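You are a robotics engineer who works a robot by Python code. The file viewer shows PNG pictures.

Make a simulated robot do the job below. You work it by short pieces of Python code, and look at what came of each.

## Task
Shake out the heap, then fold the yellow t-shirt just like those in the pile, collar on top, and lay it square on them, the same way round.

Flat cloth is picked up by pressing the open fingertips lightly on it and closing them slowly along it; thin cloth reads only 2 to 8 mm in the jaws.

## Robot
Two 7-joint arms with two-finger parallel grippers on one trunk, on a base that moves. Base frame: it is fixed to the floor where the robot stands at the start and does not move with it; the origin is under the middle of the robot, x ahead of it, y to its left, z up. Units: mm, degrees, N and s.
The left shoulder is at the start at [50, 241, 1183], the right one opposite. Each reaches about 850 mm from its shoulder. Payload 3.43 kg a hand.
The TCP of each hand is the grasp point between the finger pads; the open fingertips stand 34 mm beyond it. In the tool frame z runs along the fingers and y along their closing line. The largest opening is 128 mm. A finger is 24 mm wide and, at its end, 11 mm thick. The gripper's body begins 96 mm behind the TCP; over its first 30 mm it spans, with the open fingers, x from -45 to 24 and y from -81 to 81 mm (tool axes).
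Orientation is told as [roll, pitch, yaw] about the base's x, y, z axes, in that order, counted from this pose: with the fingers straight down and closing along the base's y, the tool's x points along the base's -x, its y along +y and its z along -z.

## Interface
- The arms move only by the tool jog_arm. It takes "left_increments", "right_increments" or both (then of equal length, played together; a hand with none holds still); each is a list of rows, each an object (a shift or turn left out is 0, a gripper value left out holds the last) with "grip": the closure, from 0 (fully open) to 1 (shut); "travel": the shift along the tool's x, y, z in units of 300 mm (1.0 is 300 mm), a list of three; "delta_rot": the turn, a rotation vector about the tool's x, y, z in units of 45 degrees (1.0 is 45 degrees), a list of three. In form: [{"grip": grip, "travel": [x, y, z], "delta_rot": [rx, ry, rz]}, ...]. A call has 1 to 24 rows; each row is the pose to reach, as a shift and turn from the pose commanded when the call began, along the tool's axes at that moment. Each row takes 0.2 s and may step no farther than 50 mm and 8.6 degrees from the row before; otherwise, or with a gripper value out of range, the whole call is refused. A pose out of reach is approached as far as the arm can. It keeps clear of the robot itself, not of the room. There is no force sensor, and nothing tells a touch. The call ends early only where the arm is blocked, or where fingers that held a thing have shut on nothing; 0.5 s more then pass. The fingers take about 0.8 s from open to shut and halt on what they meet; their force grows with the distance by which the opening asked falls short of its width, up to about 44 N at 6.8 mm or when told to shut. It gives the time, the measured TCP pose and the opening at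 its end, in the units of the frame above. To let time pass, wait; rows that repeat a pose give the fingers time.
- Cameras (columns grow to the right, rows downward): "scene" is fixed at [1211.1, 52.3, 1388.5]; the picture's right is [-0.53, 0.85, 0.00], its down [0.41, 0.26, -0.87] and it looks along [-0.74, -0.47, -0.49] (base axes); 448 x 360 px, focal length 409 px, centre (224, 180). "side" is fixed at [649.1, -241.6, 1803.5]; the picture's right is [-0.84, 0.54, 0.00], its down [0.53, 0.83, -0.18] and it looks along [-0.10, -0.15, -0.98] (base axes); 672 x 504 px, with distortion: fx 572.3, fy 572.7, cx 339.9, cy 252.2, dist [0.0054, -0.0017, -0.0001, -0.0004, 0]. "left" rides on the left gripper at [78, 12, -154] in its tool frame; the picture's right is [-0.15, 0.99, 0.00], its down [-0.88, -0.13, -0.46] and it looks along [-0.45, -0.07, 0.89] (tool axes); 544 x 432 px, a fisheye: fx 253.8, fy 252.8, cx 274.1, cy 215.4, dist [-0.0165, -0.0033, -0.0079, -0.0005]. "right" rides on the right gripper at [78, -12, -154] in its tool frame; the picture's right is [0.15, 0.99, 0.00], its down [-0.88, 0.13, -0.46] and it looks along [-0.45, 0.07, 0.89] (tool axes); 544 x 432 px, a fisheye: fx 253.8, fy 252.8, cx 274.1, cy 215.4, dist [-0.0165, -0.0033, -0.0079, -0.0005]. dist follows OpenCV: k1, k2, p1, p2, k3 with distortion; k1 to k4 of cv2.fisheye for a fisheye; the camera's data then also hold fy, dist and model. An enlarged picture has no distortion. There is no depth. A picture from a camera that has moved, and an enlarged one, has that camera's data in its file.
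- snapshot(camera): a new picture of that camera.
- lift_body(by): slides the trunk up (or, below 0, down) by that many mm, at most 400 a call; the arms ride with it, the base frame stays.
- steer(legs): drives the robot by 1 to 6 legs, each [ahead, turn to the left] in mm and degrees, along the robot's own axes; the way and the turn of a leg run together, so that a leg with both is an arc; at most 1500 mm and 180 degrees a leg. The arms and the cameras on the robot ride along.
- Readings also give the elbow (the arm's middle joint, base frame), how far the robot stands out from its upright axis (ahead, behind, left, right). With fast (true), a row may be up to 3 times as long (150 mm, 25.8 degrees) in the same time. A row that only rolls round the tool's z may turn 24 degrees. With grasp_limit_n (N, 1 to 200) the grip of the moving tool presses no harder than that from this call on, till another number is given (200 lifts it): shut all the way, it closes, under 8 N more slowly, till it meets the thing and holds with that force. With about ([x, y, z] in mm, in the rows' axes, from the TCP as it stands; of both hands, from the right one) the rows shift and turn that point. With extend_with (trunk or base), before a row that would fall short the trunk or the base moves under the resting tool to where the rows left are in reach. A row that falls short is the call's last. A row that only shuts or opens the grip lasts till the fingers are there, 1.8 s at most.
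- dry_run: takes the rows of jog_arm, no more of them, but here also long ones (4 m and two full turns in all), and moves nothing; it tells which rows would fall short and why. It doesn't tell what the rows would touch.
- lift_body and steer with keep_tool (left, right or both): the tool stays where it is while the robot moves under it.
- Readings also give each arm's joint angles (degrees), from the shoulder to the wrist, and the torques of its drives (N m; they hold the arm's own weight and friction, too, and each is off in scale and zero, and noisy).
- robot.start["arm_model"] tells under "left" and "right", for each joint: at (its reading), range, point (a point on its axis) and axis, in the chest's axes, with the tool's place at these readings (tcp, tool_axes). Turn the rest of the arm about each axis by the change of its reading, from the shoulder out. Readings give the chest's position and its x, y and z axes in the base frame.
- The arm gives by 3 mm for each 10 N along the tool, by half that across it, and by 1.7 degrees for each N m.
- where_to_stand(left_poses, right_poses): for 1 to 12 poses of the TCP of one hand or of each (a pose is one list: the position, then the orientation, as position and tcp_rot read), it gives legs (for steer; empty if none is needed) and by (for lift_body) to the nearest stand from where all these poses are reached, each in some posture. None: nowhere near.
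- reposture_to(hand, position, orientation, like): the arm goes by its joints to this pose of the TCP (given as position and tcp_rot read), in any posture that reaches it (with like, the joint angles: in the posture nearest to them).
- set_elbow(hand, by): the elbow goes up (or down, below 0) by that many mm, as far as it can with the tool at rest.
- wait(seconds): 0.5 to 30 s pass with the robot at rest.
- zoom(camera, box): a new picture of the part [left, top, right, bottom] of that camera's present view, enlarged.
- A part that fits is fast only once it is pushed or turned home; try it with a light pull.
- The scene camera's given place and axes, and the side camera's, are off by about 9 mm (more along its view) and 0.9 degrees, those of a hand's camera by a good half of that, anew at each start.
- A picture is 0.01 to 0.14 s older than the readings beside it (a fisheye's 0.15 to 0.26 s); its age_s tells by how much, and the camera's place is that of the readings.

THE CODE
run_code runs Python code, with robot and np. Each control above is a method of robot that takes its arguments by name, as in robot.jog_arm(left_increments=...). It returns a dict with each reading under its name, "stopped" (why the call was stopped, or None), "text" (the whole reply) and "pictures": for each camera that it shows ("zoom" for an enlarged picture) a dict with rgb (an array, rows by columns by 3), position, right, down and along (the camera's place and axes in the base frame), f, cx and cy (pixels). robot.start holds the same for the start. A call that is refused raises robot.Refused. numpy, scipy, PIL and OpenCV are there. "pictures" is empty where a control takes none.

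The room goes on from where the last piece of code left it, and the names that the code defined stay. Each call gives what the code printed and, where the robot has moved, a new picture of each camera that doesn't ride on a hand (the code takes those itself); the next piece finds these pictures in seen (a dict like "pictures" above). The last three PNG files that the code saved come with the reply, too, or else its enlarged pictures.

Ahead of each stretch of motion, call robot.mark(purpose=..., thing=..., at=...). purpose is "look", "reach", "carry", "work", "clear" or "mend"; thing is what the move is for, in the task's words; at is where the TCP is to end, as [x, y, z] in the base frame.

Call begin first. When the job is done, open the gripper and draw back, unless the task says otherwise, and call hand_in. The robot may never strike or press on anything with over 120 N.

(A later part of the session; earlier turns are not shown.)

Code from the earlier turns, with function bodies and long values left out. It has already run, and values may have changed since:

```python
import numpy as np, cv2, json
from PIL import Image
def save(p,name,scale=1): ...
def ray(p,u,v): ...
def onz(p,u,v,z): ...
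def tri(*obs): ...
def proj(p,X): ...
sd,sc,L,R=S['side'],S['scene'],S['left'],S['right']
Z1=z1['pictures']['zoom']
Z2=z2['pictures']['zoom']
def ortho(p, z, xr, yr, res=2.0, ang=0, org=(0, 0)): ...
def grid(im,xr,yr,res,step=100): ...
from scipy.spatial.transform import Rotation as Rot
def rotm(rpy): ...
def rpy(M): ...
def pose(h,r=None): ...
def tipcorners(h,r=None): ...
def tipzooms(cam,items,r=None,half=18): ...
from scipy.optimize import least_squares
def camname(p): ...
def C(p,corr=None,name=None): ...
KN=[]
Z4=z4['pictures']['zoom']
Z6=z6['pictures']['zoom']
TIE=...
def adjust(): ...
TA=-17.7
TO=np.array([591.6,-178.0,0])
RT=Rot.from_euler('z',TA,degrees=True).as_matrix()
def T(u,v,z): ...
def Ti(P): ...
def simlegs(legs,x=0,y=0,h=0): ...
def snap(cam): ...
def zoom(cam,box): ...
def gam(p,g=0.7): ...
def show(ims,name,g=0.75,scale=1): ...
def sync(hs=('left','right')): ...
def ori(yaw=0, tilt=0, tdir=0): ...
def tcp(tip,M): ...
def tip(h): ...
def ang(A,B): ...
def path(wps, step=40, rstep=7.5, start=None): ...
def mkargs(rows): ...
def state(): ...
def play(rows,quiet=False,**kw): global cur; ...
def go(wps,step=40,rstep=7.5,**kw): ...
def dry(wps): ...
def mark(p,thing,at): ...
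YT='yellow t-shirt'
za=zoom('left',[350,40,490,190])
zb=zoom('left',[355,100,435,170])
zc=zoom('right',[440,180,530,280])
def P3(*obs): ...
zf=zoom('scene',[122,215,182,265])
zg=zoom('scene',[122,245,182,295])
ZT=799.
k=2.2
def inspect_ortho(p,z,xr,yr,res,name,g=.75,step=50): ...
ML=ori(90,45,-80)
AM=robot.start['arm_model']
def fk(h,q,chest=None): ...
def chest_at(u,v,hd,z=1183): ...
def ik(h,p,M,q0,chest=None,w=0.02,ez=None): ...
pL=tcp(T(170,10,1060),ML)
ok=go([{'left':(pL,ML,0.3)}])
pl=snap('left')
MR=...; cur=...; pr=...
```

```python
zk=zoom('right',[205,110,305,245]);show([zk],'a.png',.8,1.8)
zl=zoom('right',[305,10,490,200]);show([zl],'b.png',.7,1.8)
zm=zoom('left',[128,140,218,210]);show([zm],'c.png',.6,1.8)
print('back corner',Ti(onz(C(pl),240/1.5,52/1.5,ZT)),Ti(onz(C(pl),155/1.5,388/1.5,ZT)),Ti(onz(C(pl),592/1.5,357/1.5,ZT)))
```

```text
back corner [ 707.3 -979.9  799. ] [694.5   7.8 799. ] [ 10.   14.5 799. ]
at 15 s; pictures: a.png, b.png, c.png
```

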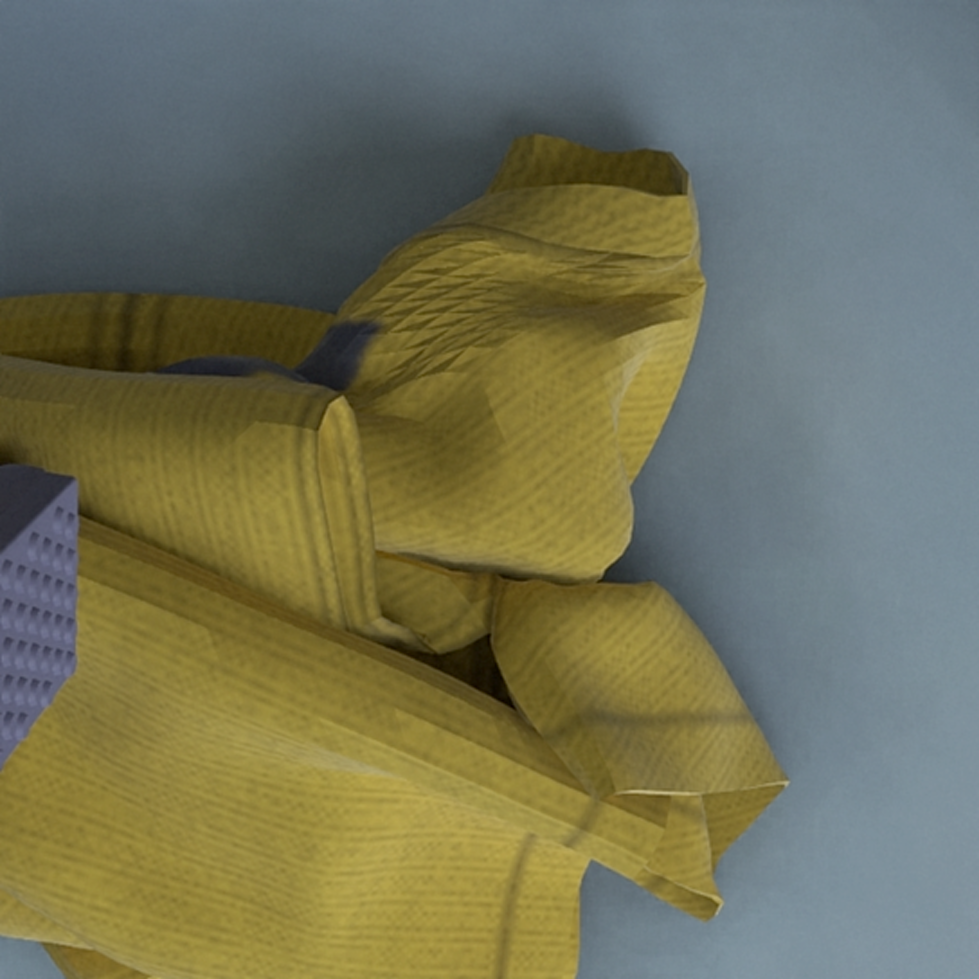

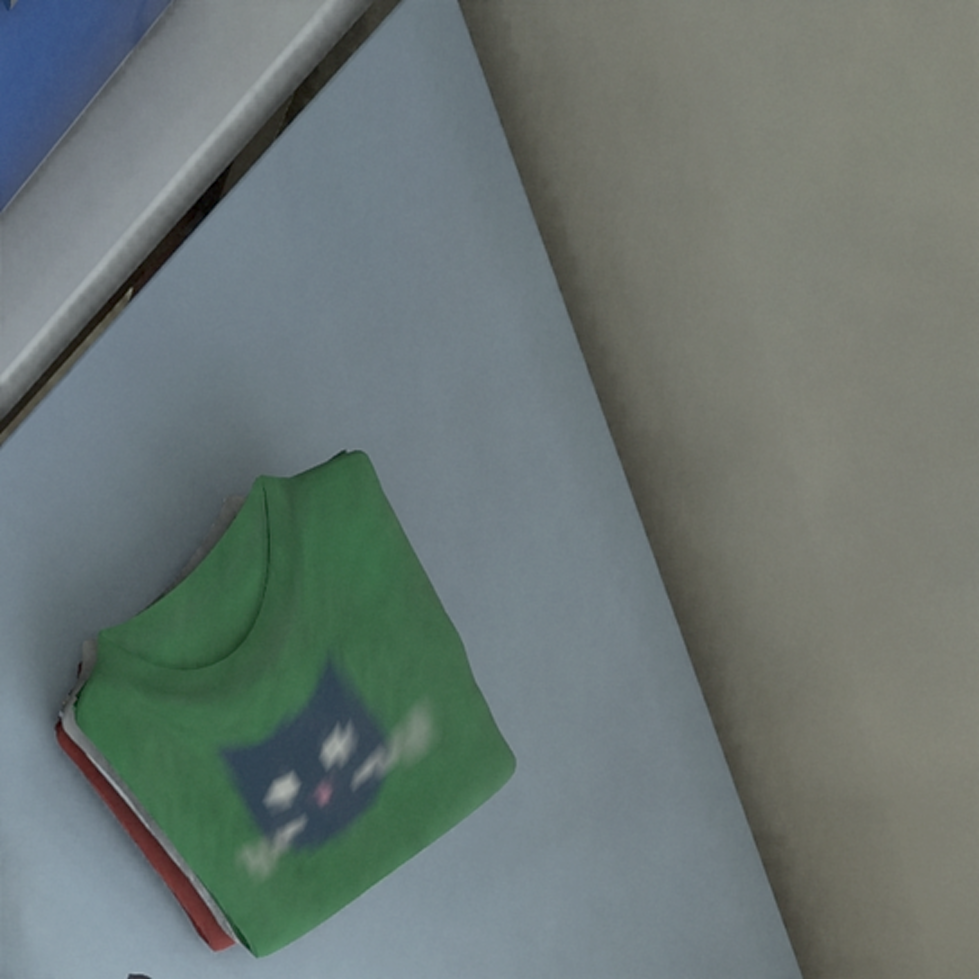

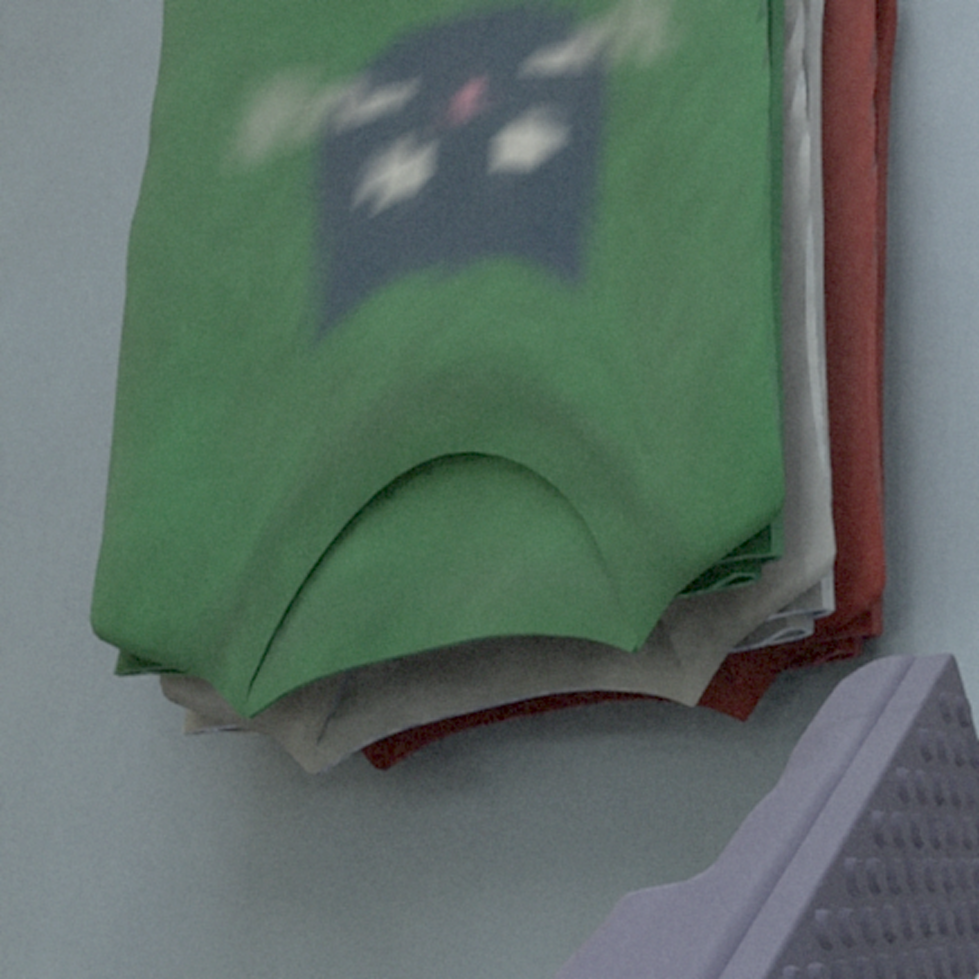

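```python
zn=zoom('left',[175,175,210,205]);zo=zoom('left',[185,98,225,135]);show([zn,zo],'a.png',.55,1.5)
k=1.8
TIE+=[[(Z1,99,354,2),(zg,122/2.2,547/2.2,2),(zk,689/k,192/k,2)],
 [(Z1,218,333,3),(zk,341/k,396/k,3),(zf,560/2,525/2,3)],
 [(Z1,166,128,2),(zk,787/k,783/k,2),(zf,129/2,416/2,3)],
 [(Z6,453,318,2),(zl,100/k,631/k,1.5),(zm,637/k,650/k,2),(Z4,222,222,2)],
 [(Z6,187,393,2),(zl,261/k,477/k,1.5),(zm,248/k,716/k,2),(Z4,41,318,2)],
 [(Z2,260,190,2),(zl,325/k,793/k,1.5),(zm,467/k,99/k,2)],
 [(za,594/k,396/k,1),(sd,389.5,372,.7),(pl,592/1.5,357/1.5,1.5),(pr,(962-816)/1.5,262/1.5,1.5)],
 [(Z1,222,86,3),(zb,139/k,663/k,3),(zc,154/k,517/k,2),(zk,720/k,905/k,4)]]
X=adjust();print(Ti(X[10:]))
im1=inspect_ortho(zk,822,(160,300),(-260,-100),.25,None,step=20);im2=inspect_ortho(Z1,822,(160,300),(-260,-100),.25,None,step=20);show([im1,im2],'b.png')
```

```text
side [5.48, -1.61, -4.69, 0.09, -0.47, 0.44]
scene [2.92, 2.59, -0.0, -0.75, 0.16, -0.03]
left [0.53, -0.01, 6.49, 0.01, -0.06, 0.37]
right [-2.4, -2.0, 5.34, 0.03, 0.16, -0.6]
res [-0.2 -1.   0.3  0.7  0.4 -1.8  0.   0.5 -0.1 -0.1  0.5  0.6 -0.7 -0.1
 -0.2  0.   0.1  0.  -0.1 -0.  -0.  -0.   0.   0.   0.   0.  -0.  -0.
  0.2  0.1 -0.3 -0.1 -0.  -0.   0.1  0.  -0.3 -0.1  0.3  0.1  0.2  0.1
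 -0.4 -0.1  0.   0.3 -0.5 -0.1  0.  -0.2  0.1  0.3  0.1 -0.1 -0.6 -0.1
  1.3 -0.4 -0.3 -0.1 -0.7 -0.8 -0.   0.1 -0.6 -0.1 -0.2  0.9  0.8  0.2
  0.5 -0.1  0.5 -0.   0.6 -0.3  0.3 -0.2  0.4 -0.5 -0.1 -0.7 -0.1  0.1
 -0.3  0.1 -0.2 -0.4 -0.9 -0.2 -0.1  0.1 -0.1 -0.  -0.8  0.6 -0.2 -0.1
  0.6 -0.4 -0.   0.1 -0.2  3.8  2.2 -3.9  0.7  2.6  0.4  0.8 -0.2  0.6
 -0.2  0.2 -0.8  0.6]
[[ 278.2 -159.8  822.1]
 [ 211.  -146.9  864.4]
 [ 218.3 -264.8  814.4]
 [ 395.3 -114.9  853.7]
 [ 495.2 -114.7  852.6]
 [ 448.  -268.1  855.7]
 [   2.6    4.7  791.5]
 [ 185.8 -279.3  806.5]]
at 15 s; pictures: a.png, b.png
```

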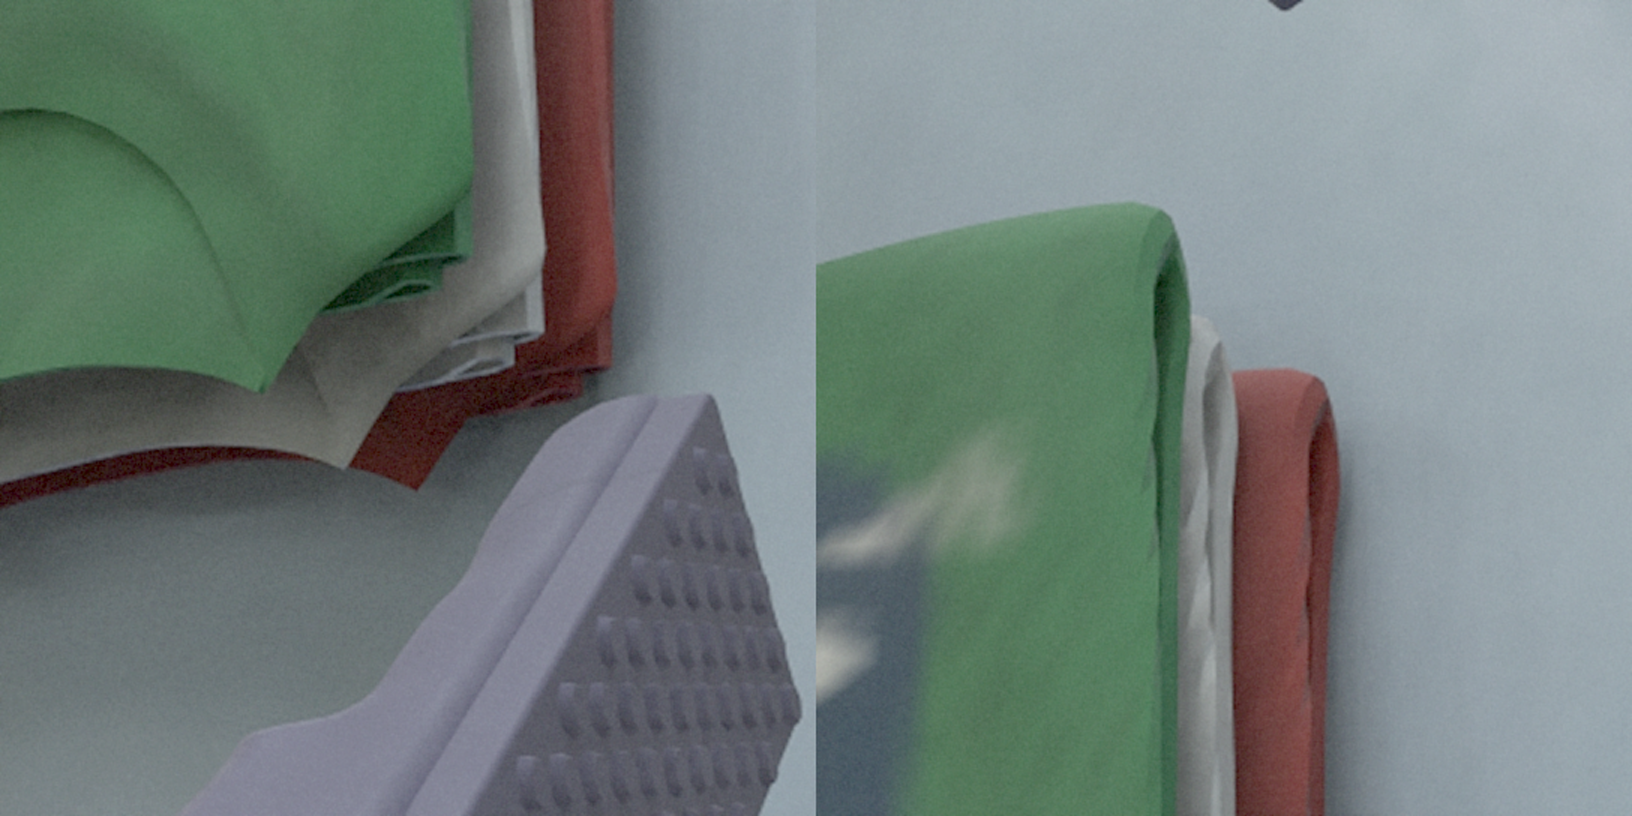

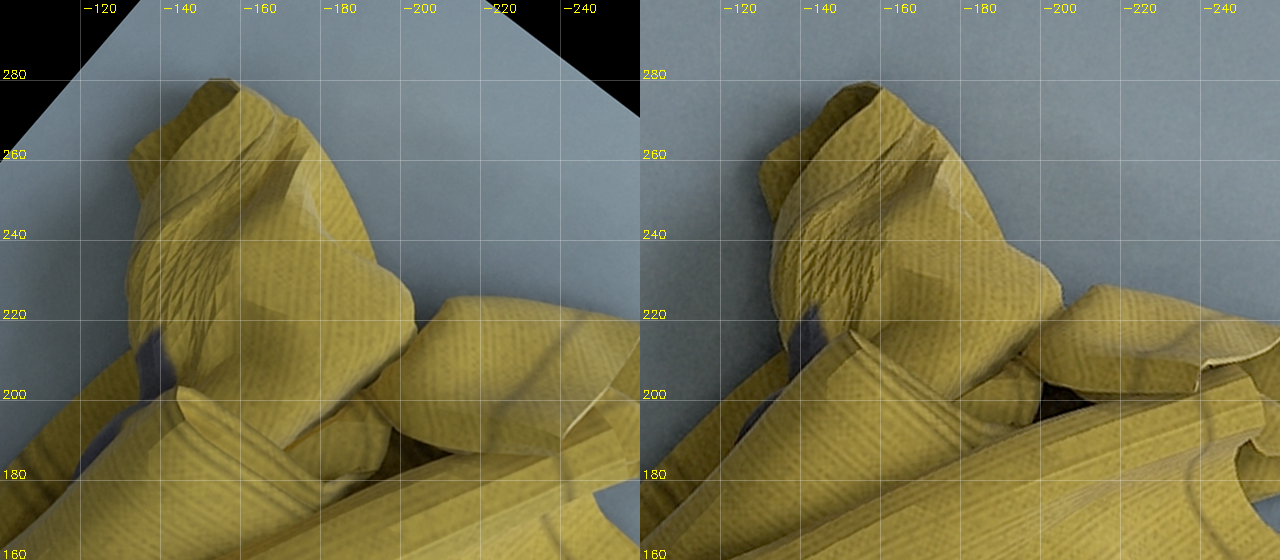

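```python
TIE[16]=[(za,594/1.8,396/1.8,1),(sd,389.5,372,.7)]
def tipzooms(cam,items,hw=None):
    ims=[];zs=[]
    base=snap(cam)
    for h,i in items:
        c=tipcorners(h)[i]
        u,v=proj(C(base),c.mean(0))[0]
        W,H=base['rgb'].shape[1],base['rgb'].shape[0]
        w=hw or W/12;hh=w*H/W
        l=min(max(u-w,0),W-2*w);t=min(max(v-hh,0),H-2*hh)
        z=zoom(cam,[l,t,l+2*w,t+2*hh]);zs.append(z)
        im=gam(z,.6).copy();uv=proj(C(z),c)
        for j,(a,b) in enumerate(uv): cv2.circle(im,(int(round(a)),int(round(b))),2,[(255,0,0),(0,255,0),(255,255,0),(255,255,0)][j],-1)
        ims.append(im);print(cam,h,i,uv[:2].ravel())
    return zs,ims
tc2={h:tipcorners(h) for h in('left','right')}
zL,i1=tipzooms('left',[('left',0),('left',1)],40);zR,i2=tipzooms('right',[('right',0),('right',1)],40)
Image.fromarray(np.vstack([np.hstack(i1),np.hstack(i2)])).save('a.png')
zS,ims=tipzooms('side',[('left',0),('left',1),('right',0),('right',1)])
Image.fromarray(np.vstack([np.hstack(ims[:2]),np.hstack(ims[2:])])).save('b.png')
zC,ims=tipzooms('scene',[('left',0),('left',1),('right',0),('right',1)])
Image.fromarray(np.vstack([np.hstack(ims[:2]),np.hstack(ims[2:])])).save('c.png')
```

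```text
left left 0 [206.7 195.2 216.5 375.3]
left left 1 [307.2 183.  355.3 354.8]
right right 0 [238.3 186.7 184.7 344.3]
right right 1 [340.4 204.  337.5 373.8]
side left 0 [302.5 222.2 322.5 297.8]
side left 1 [347.  203.8 375.  278.3]
side right 0 [320.  302.4 382.3 227.6]
side right 1 [285.  281.1 344.7 202.5]
scene left 0 [190.1 142.6 229.2 222.8]
scene left 1 [219.  130.3 260.3 218.9]
scene right 0 [223.1 197.4 256.9 168.6]
scene right 1 [197.  195.3 220.3 164.8]
at 15 s; pictures: a.png, b.png, c.png
```

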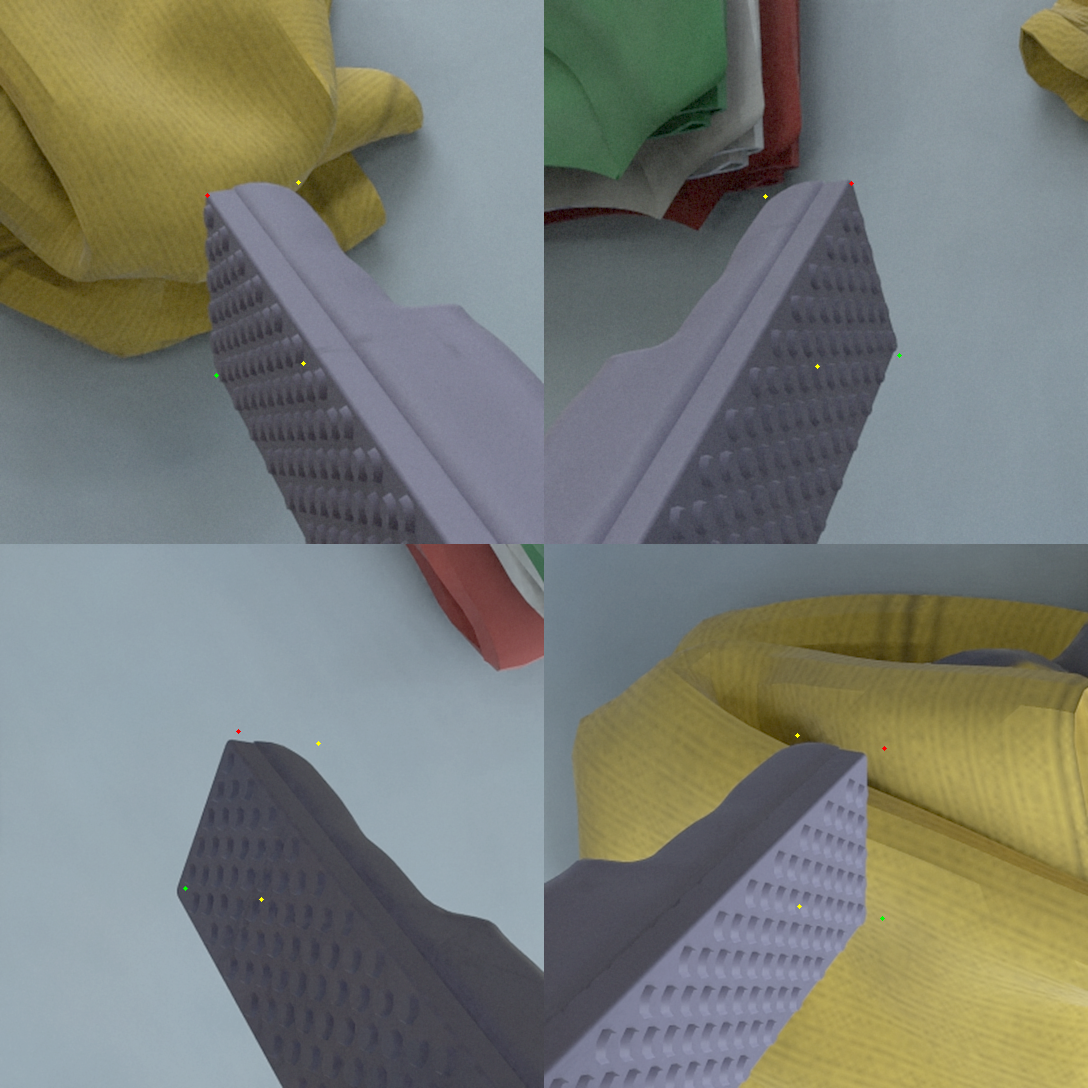

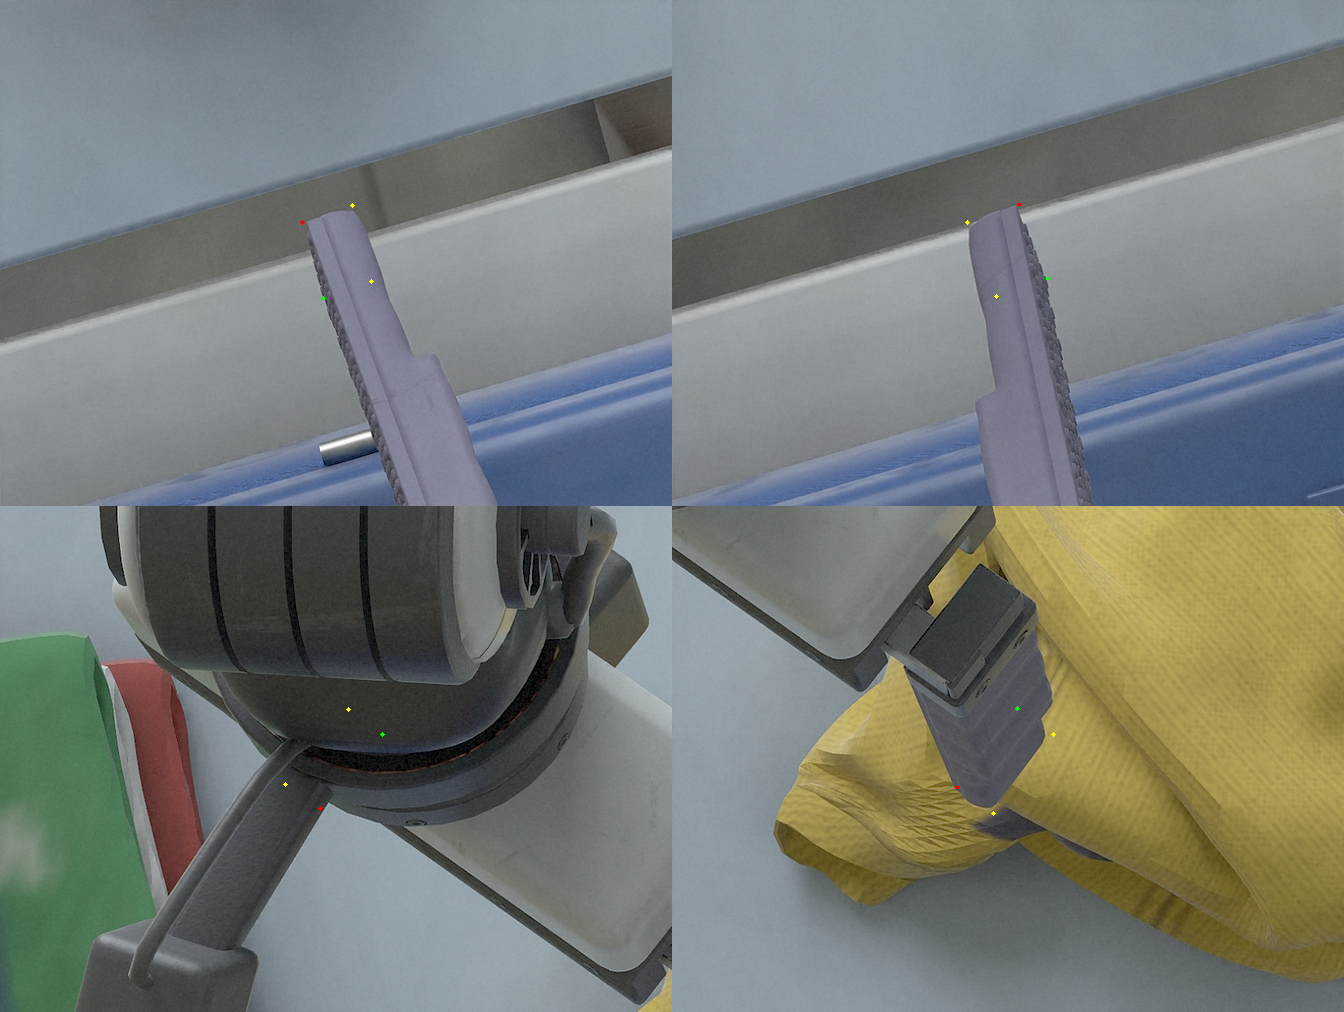

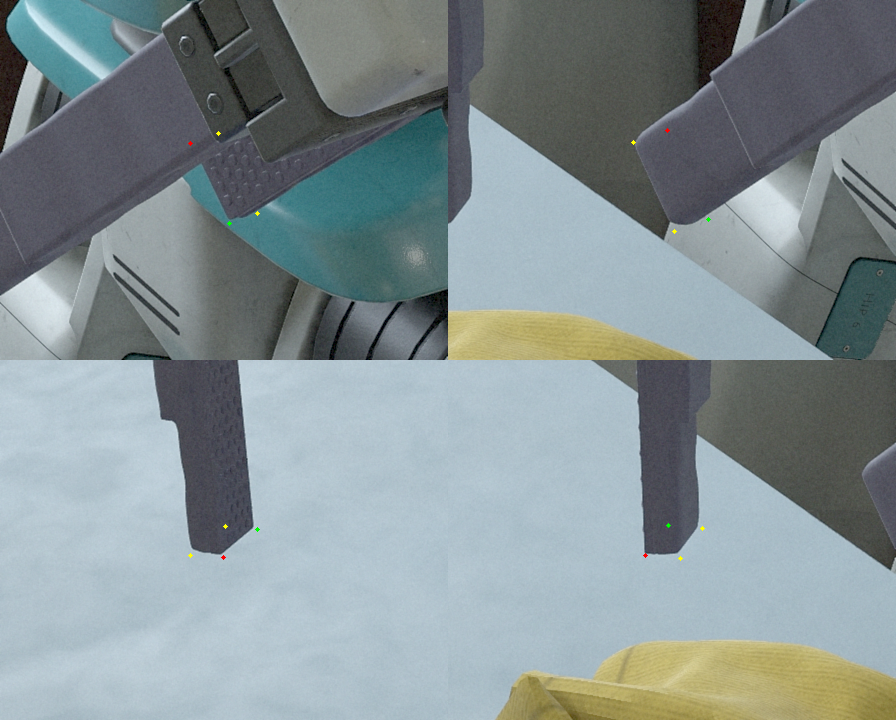

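```python
def padpt(h,i,j,r=None):
    p,M=pose(h,r);w=(r or cur)[h+'_width']/2+0.7
    return p+M@np.array([11.5*(1,-1)[j],(1,-1)[i]*w,33.7])
KN+=[(zL[0],208,193,padpt('left',0,0),3),(zL[0],215,368,padpt('left',0,1),6),(zL[1],307,181,padpt('left',1,0),3),(zL[1],353,347,padpt('left',1,1),4),
(zR[0],230,196,padpt('right',0,0),3),(zR[0],177,348,padpt('right',0,1),4),(zR[1],322,209,padpt('right',1,0),3),(zR[1],322,374,padpt('right',1,1),5),
(zS[0],307,221,padpt('left',0,0),3),(zS[1],345,204,padpt('left',1,0),3),
(zC[0],229,219,padpt('left',0,1),3),(zC[2],221,194,padpt('right',0,0),2),(zC[2],254,168,padpt('right',0,1),2),(zC[3],197,194,padpt('right',1,0),2)]
X=adjust();print(Ti(X[7:]))
# table height: fit the front and left edges seen in several cameras
def edgepts(p,pts): return [(p,u,v) for u,v in pts]
front=edgepts(sd,[(389.5,372),(283,0)])+edgepts(sc,[(91,132),(285,267)])+edgepts(za,[(594/1.8,396/1.8),(0,642/1.8)])+edgepts(zc,[(0,139/1.8),(900/1.8,123/1.8)])+edgepts(zC[1],[(22,105),(376,359)])
for z in (794,797,800,803): print(z,np.array([Ti(onz(C(p),u,v,z))[0] for p,u,v in front]))
```

```text
side [5.72, 0.13, -5.45, 0.19, -0.51, 0.38]
scene [4.8, 2.52, -0.81, -0.76, 0.04, -0.01]
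left [0.34, 1.32, 4.17, 0.09, 0.0, 0.32]
right [-0.12, -2.36, 4.84, 0.04, -0.04, -0.73]
res [-0.3 -1.   0.3  0.7  0.5 -1.6  0.3  0.7 -0.2 -0.4  0.3  0.4 -0.6 -0.3
 -0.  -0.1  0.3  0.4  0.5 -0.4 -0.1  0.3 -0.2 -0.5  0.1 -0.1  0.5 -0.4
  0.6  0.4 -0.  -0.3 -0.1  0.  -0.1  0.1 -0.1  0.2  0.6  0.7  0.3 -0.1
  1.1 -0.3  0.1  0.  -0.1 -0.   0.   0.  -0.  -0.   0.1  0.  -0.1 -0.
  0.2  0.1 -0.4 -0.1 -0.  -0.   0.   0.  -0.2 -0.1  0.2  0.   0.3  0.1
 -0.5 -0.1  0.   0.4 -0.7 -0.2 -0.  -0.2  0.2  0.2  0.1 -0.  -0.6 -0.1
  1.3 -0.6 -0.3  0.1 -0.6 -0.7 -0.3  0.1 -1.7  0.  -0.2  0.8  0.2  0.4
  0.1 -0.   0.4 -0.1  0.1 -0.2 -0.2 -0.1  0.3 -0.4 -0.6 -0.7 -0.1 -0.
 -0.6  0.1 -0.3 -0.3 -1.4 -0.5  0.2 -0.  -0.2 -0.1 -0.8  0.5 -0.2 -0.1
  0.5 -0.4 -0.1 -0.2 -0.3  0.1  0.8  1.3 -0.8  0.7  0.   0.9 -1.7  0.3]
[[   0.8    1.1  783.6]
 [-323.4 -652.4   28.5]
 [-567.8 -511.4   86.7]
 [ 278.7 -159.6  822. ]
 [ 211.4 -147.   864. ]
 [ 219.  -265.   814.1]
 [ 395.9 -114.5  853.7]
 [ 495.8 -114.2  852.7]
 [ 448.4 -267.8  856.6]
 [   2.2    0.   799.2]
 [ 186.  -278.5  806. ]]
794 [ 1.4  1.4  1.4 -5.5  1.5  1.4  0.8 -2.5 -2.3 -0.8]
797 [ 1.6  1.6  4.  -2.8  2.   1.9  0.1 -3.1  0.3  1.8]
800 [ 1.8  1.8  6.6 -0.2  2.5  2.4 -0.5 -3.8  2.9  4.4]
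803 [ 2.   2.   9.2  2.5  3.   2.9 -1.2 -4.5  5.6  7. ]
at 15 s; pictures: none, as the robot has not moved
```

```python
ZT=798.
def G(w): return 1-w/128.
MR=ori(-149,6,31)
p1=tcp(T(236,-188,885),MR);p2=tcp(T(239.5,-185.7,815),MR);p3=tcp(T(239.5,-185.7,800.5),MR)
print(ik('right',p3,MR,np.array(cur['right_joint angles'])))
tq0=np.array(cur['right_joint torques'])
mark('reach',YT,p3)
go([{'right':(p1,MR,G(50)),'n':4},{'right':(p2,MR),'step':25},{'right':(p3,MR),'step':6}])
print(tq0,cur['right_joint torques'])
pr=snap('right');zz=zoom('scene',[105,215,195,295]);z2_=zoom('left',[225,110,335,200]);show([pr,zz,z2_],'a.png',.7,1.2)
```

```text
(array([  72.1,  -21. ,  -90. ,   56.3, -111.3,   79. ,   37.5]), np.float64(13.36158221455374), array([  78. , -487.8, 1095.2]))
STOP None
t: 15.7
left_position: [759.5, -196.4, 1084.1]
left_tcp_rot: [-9.7, 43.9, 68.4]
left_width: 89.1
left_joint angles: [93.3, 108.8, -79.4, 106.1, -44.9, 87.7, -78.3]
left_joint torques: [3.63, -0.57, 7.99, -0.06, 0.44, -0.03, -0.11]
left_elbow: [509.0, 74.0, 1181.0]
right_position: [751.6, -437.6, 994.8]
right_tcp_rot: [-0.8, 9.7, -158.1]
right_width: 109.1
right_joint angles: [98.5, -17.8, -91.3, 64.3, -85.6, 81.4, 32.8]
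right_joint torques: [14.34, 2.34, 5.41, -1.13, -0.03, -0.23, -0.06]
right_elbow: [526.0, -688.0, 1224.0]
right hand out of reach, approached as far as the arm can: row 1 (row 1: the arm would meet the robot's body; short by 16.0 mm and 2.0 degrees)
right joints allow a turn about the tool's z of: [20.0, -200.0]
trunk travel left (down, up): [-354.0, 47.0]
robot x, y, heading: [289.2, -417.7, -27.7]
stands out: [480.0, 280.0, 620.0, 300.0]
chest position: [286.7, -420.3, 1182.0]
chest axes: [[0.8865, -0.4626, 0.0], [0.4626, 0.8865, 0.0], [0.0, 0.0, 1.0]]
left tip(uvz) [ 169.7    9.9 1060. ] err [-0.3 -0.2  0.1] 0.3 w 89.1 q [93, 109, -79, 106, -45, 88, -78] elb [-155, 215, 1181]
right tip(uvz) [ 235.5 -194.6  961.3] err [ -5.1 -11.1 160.5] 9.5 w 109.1 q [98, -18, -91, 64, -86, 81, 33] elb [93, -506, 1224]
t 15.7 chest [-216.8 -323.5 1182. ]
[13.5  2.5  5.7 -0.8 -0.1 -0.3 -0. ] [14.34, 2.34, 5.41, -1.13, -0.03, -0.23, -0.06]
at 16 s; pictures: scene, side, a.png
```

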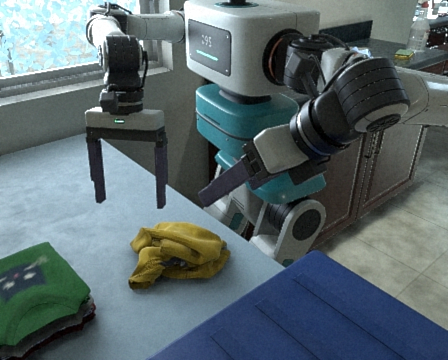

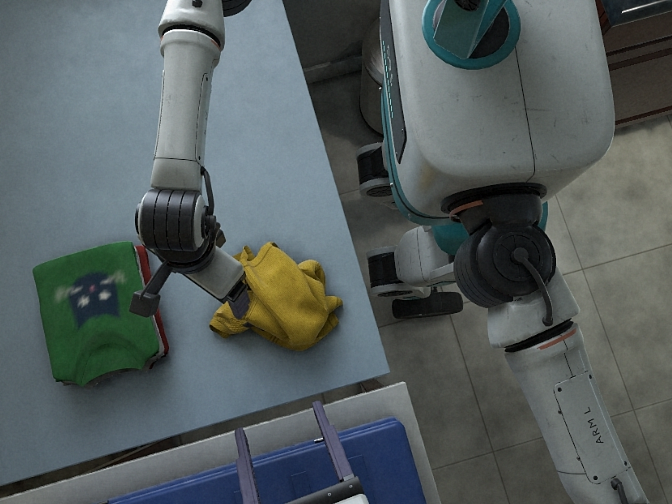

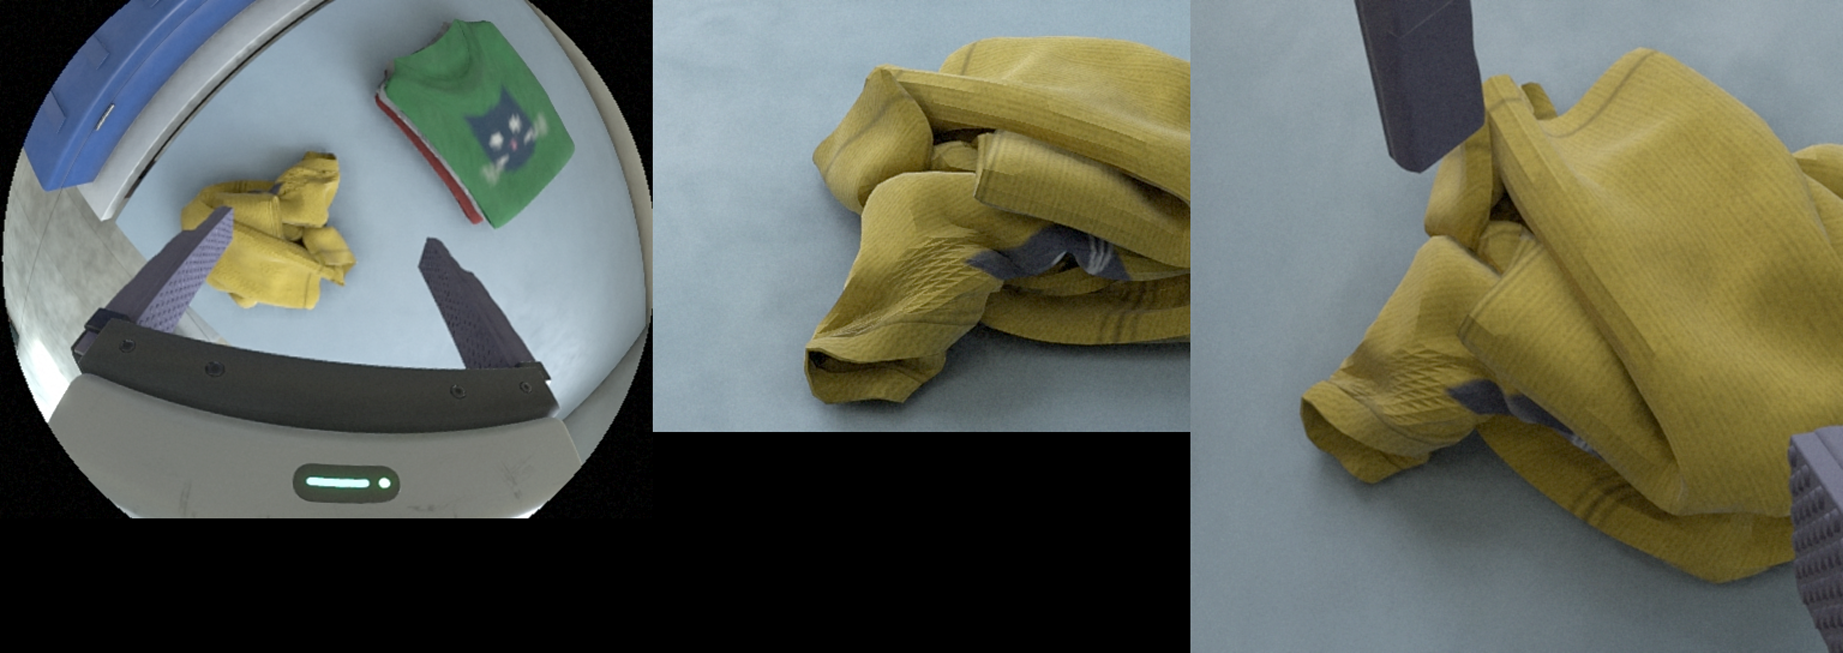

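```python
def dry(wps,step=1e9,rstep=170):
    rows=path(wps,step,rstep)
    t=robot.dry_run(**mkargs(rows))['text'];print(t);return t
for tl,td in ((16,80),(20,70),(22,60),(25,70)):
    MR=ori(-149,tl,td)
    p1=tcp(T(239.5,-185.7,801),MR)-70*MR[:,2];p3=tcp(T(239.5,-185.7,801),MR)
    print(tl,td,ik('right',p3,MR,np.array(cur['right_joint angles'])))
    dry([{'right':(p1,MR,G(50))},{'right':(p3,MR)}])
```

```text
16 80 (array([ 77.4, -14.9, -97.8,  59.9, -94.3,  64.6,  34.2]), np.float64(0.006940794884419783), array([  90.6, -521.6, 1115.1]))
every row is in reach
20 70 (array([ 77.4, -10.7, -99.1,  68.2, -99.5,  59.3,  40. ]), np.float64(0.005118258106961515), array([  93. , -544.1, 1113.4]))
every row is in reach
22 60 (array([  77.6,   -9.3, -100.4,   73.4, -106.1,   57.5,   46.4]), np.float64(0.00822969073500273), array([  93.6, -551.6, 1113.7]))
every row is in reach
25 70 (array([  76.1,   -6.4,  -98.9,   73.5, -102.6,   54.3,   41.7]), np.float64(0.00789625294112816), array([  92.2, -567. , 1105.5]))
every row is in reach
at 16 s; pictures: scene, side
```

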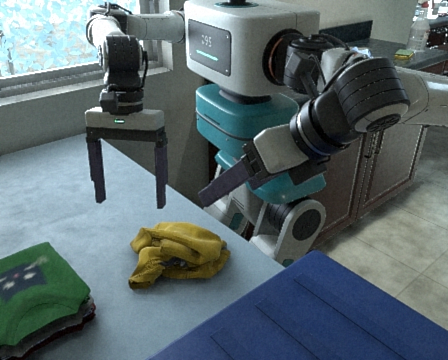

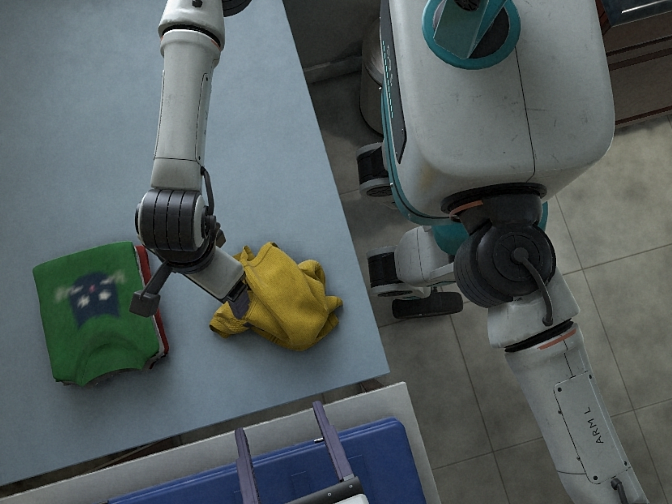

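```python
def low(M,w):
    return min((M@np.array([x,y,0.]))[2] for x in(-12,12) for y in(-w/2-11,w/2+11))
def at(u,v,zlow,M,w):
    return tcp(T(u,v,zlow-low(M,w)),M)
def safe_go(wps,step=40,rstep=7.5,**kw):
    rows=path(wps,1e9,170)
    t=robot.dry_run(**mkargs(rows))['text']
    if 'every row is in reach' not in t:
        print('DRY:',t);return False
    return go(wps,step,rstep,**kw)
MR=ori(-149,16,80)
p3=at(239.5,-185.7,799,MR,50);p2=p3+[0,0,14];p1=p3+[0,0,75]
mark('reach',YT,p3)
safe_go([{'right':(p1+T(-4,-15,0)-TO,MR,G(50)),'n':4},{'right':(p2,MR),'step':25},{'right':(p3,MR),'step':7}])
print(cur['right_joint torques'])
pr=snap('right');zz=zoom('scene',[105,215,195,295]);z2_=zoom('left',[225,110,335,200]);show([pr,zz,z2_],'a.png',.7,1.2)
```

```text
left tip(uvz) [ 169.4    9.8 1060.3] err [-0.7 -0.3  0.4] 0.2 w 89.1 q [93, 109, -79, 106, -45, 88, -78] elb [-155, 215, 1181]
right tip(uvz) [ 239.1 -185.6  810. ] err [-0.6  0.   1.4] 0.3 w 49.8 q [80, -15, -99, 61, -92, 64, 35] elb [93, -524, 1126]
t 17.8 chest [-217.1 -323.7 1182.1]
[12.8, -1.22, 4.27, -0.35, -0.17, -0.54, -0.19]
at 18 s; pictures: scene, side, a.png
```

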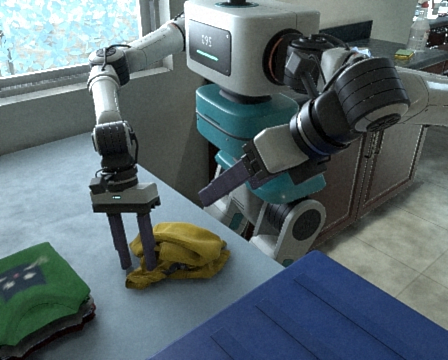

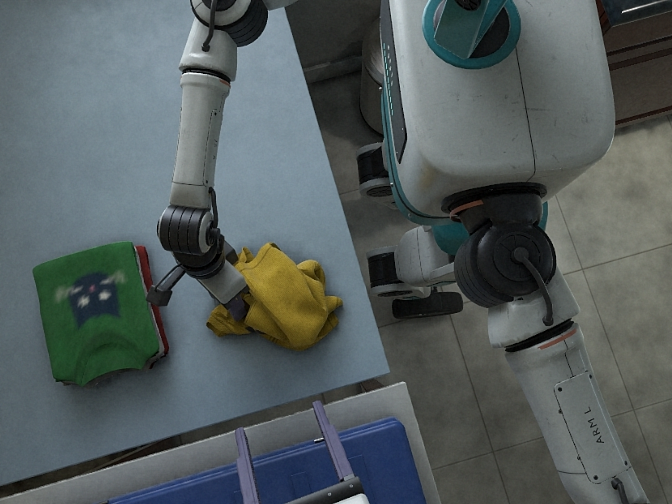

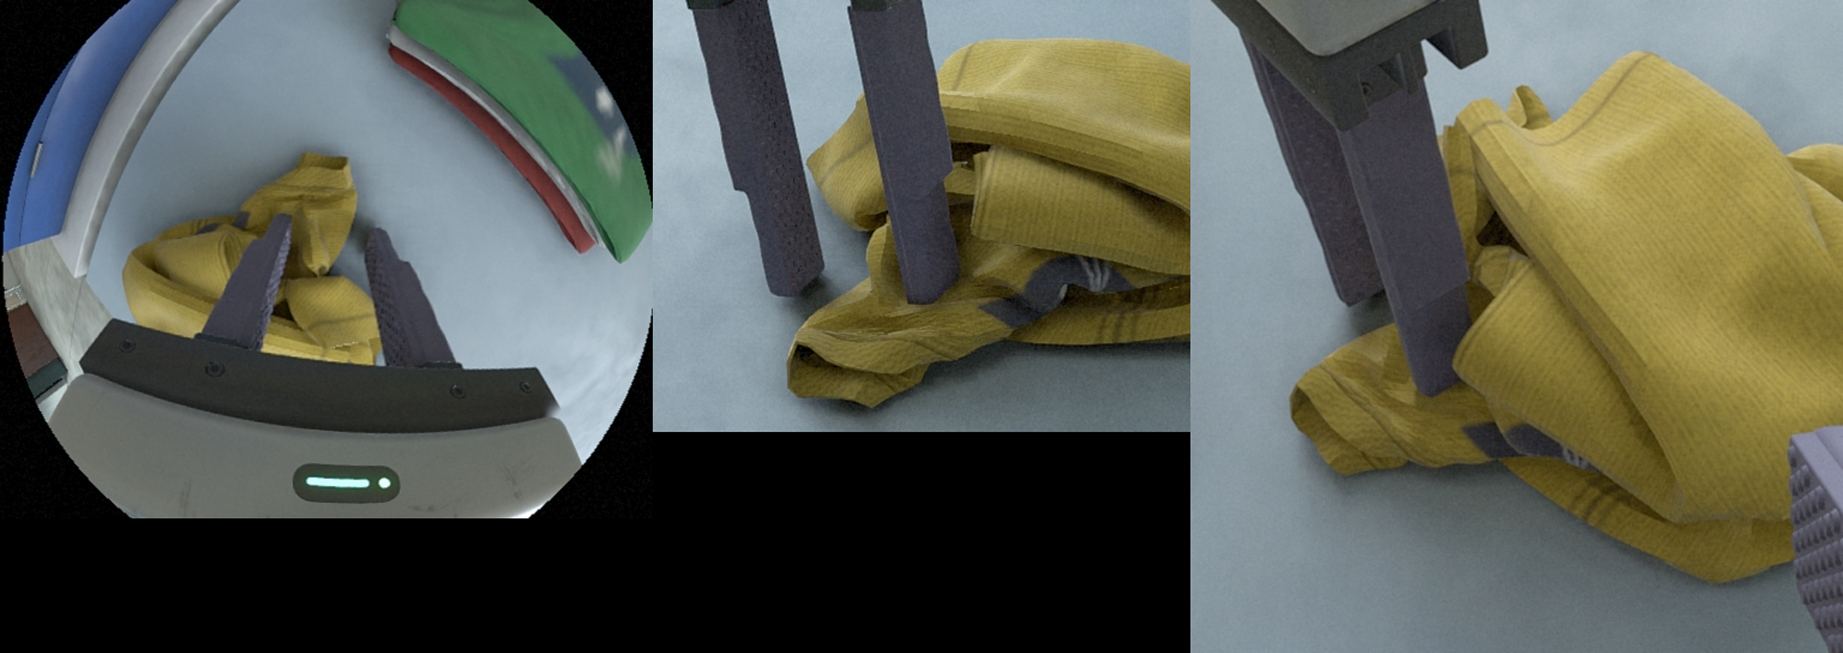

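```python
mark('reach',YT,p3)
wps=[{'right':(at(239.5,-185.7,799,MR,w),MR,G(w))} for w in (43,36,29,22,15,8,0,0,0)]
go(wps)
print(cur['right_joint torques'])
pr=snap('right');zz=zoom('scene',[105,215,195,295]);z2_=zoom('right',[215,140,335,260]);show([pr,zz,z2_],'a.png',.7,1.2)
```

```text
left tip(uvz) [ 169.     9.8 1060.4] err [-1.  -0.3  0.5] 0.2 w 89.1 q [93, 109, -79, 106, -45, 88, -78] elb [-155, 215, 1181]
right tip(uvz) [ 239.2 -184.4  806.1] err [-0.2  1.2  2.7] 0.3 w 3.0 q [79, -15, -99, 60, -92, 64, 34] elb [92, -521, 1124]
t 22.6 chest [-217.3 -323.7 1182.1]
[11.67, -0.57, 3.17, -0.2, -0.24, 0.02, -0.01]
at 23 s; pictures: scene, side, a.png
```

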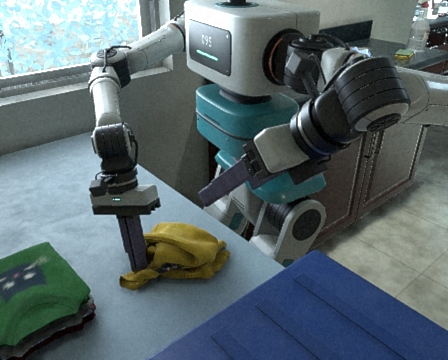

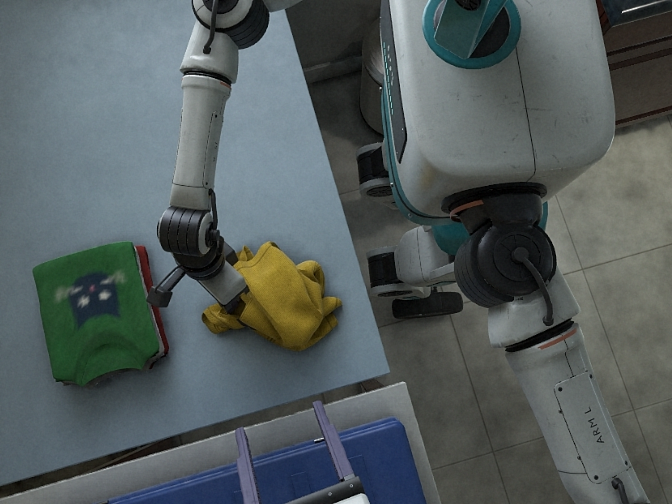

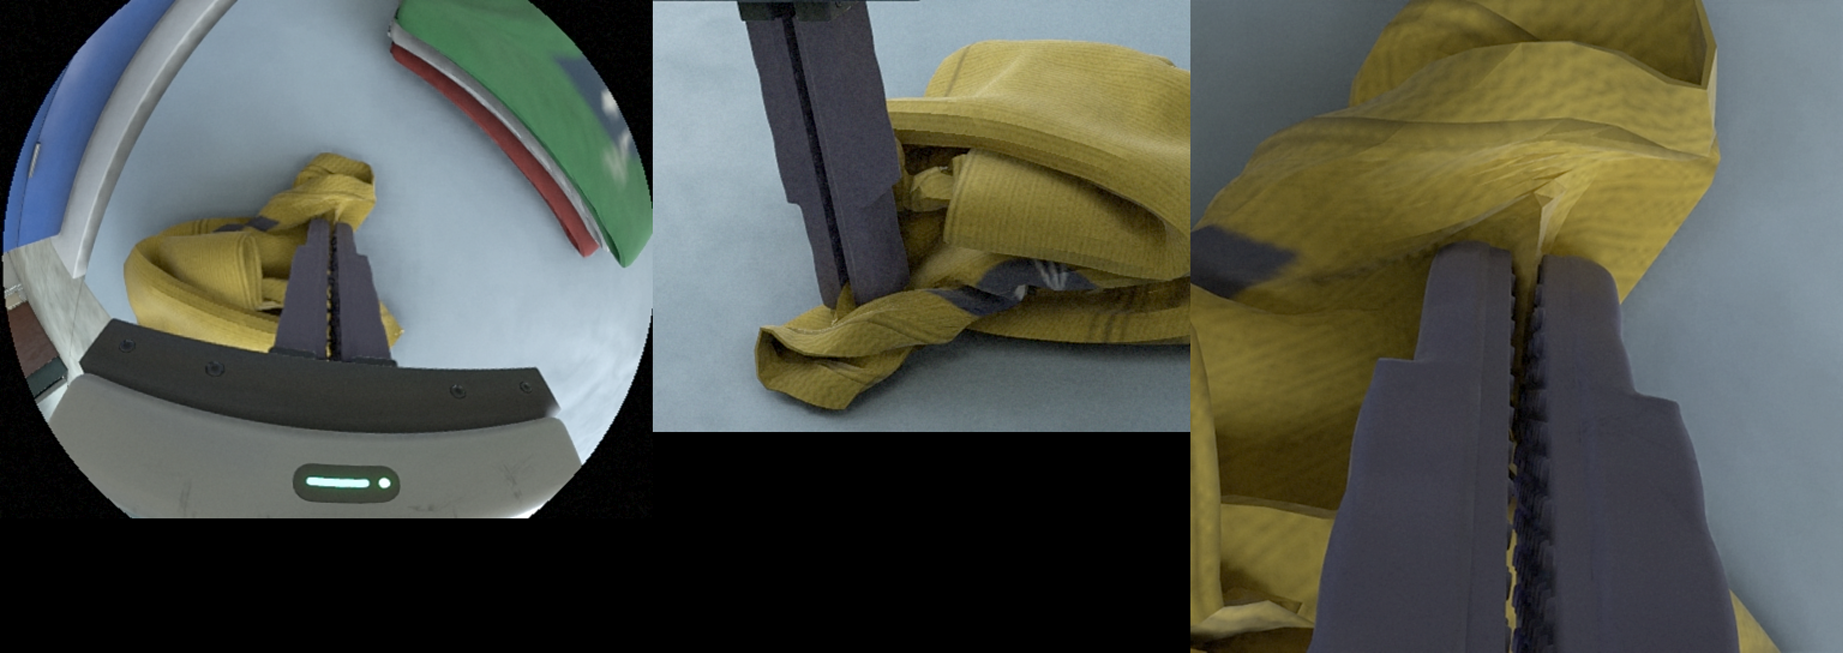

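```python
M1=ori(-140,22,65);M2=ori(-115,40,30);M3=ori(-90,60,0)
wps=[{'right':(tcp(T(235,-200,880),MR),MR),'step':25},{'right':(tcp(T(235,-255,1020),M1),M1)},{'right':(tcp(T(245,-370,1200),M2),M2)},{'right':(tcp(T(260,-460,1320),M3),M3)}]
mark('carry',YT,wps[-1]['right'][0])
safe_go(wps,35)
cur=robot.wait(seconds=1.0)
pl=snap('left');pr=snap('right');show([pl,pr],'a.png',.8,1.5)
```

```text
left tip(uvz) [ 169.5    9.9 1060. ] err [-0.5 -0.2  0.1] 0.3 w 89.1 q [93, 109, -80, 106, -45, 88, -78] elb [-155, 215, 1182]
right tip(uvz) [ 258.9 -461.3 1319.4] err [-1.1 -1.2 -0.5] 0.2 w 2.9 q [131, 30, -77, 112, -102, 90, -16] elb [-29, -743, 1367]
t 27.4 chest [-216.7 -323.6 1182.6]
at 29 s; pictures: scene, side, a.png
```

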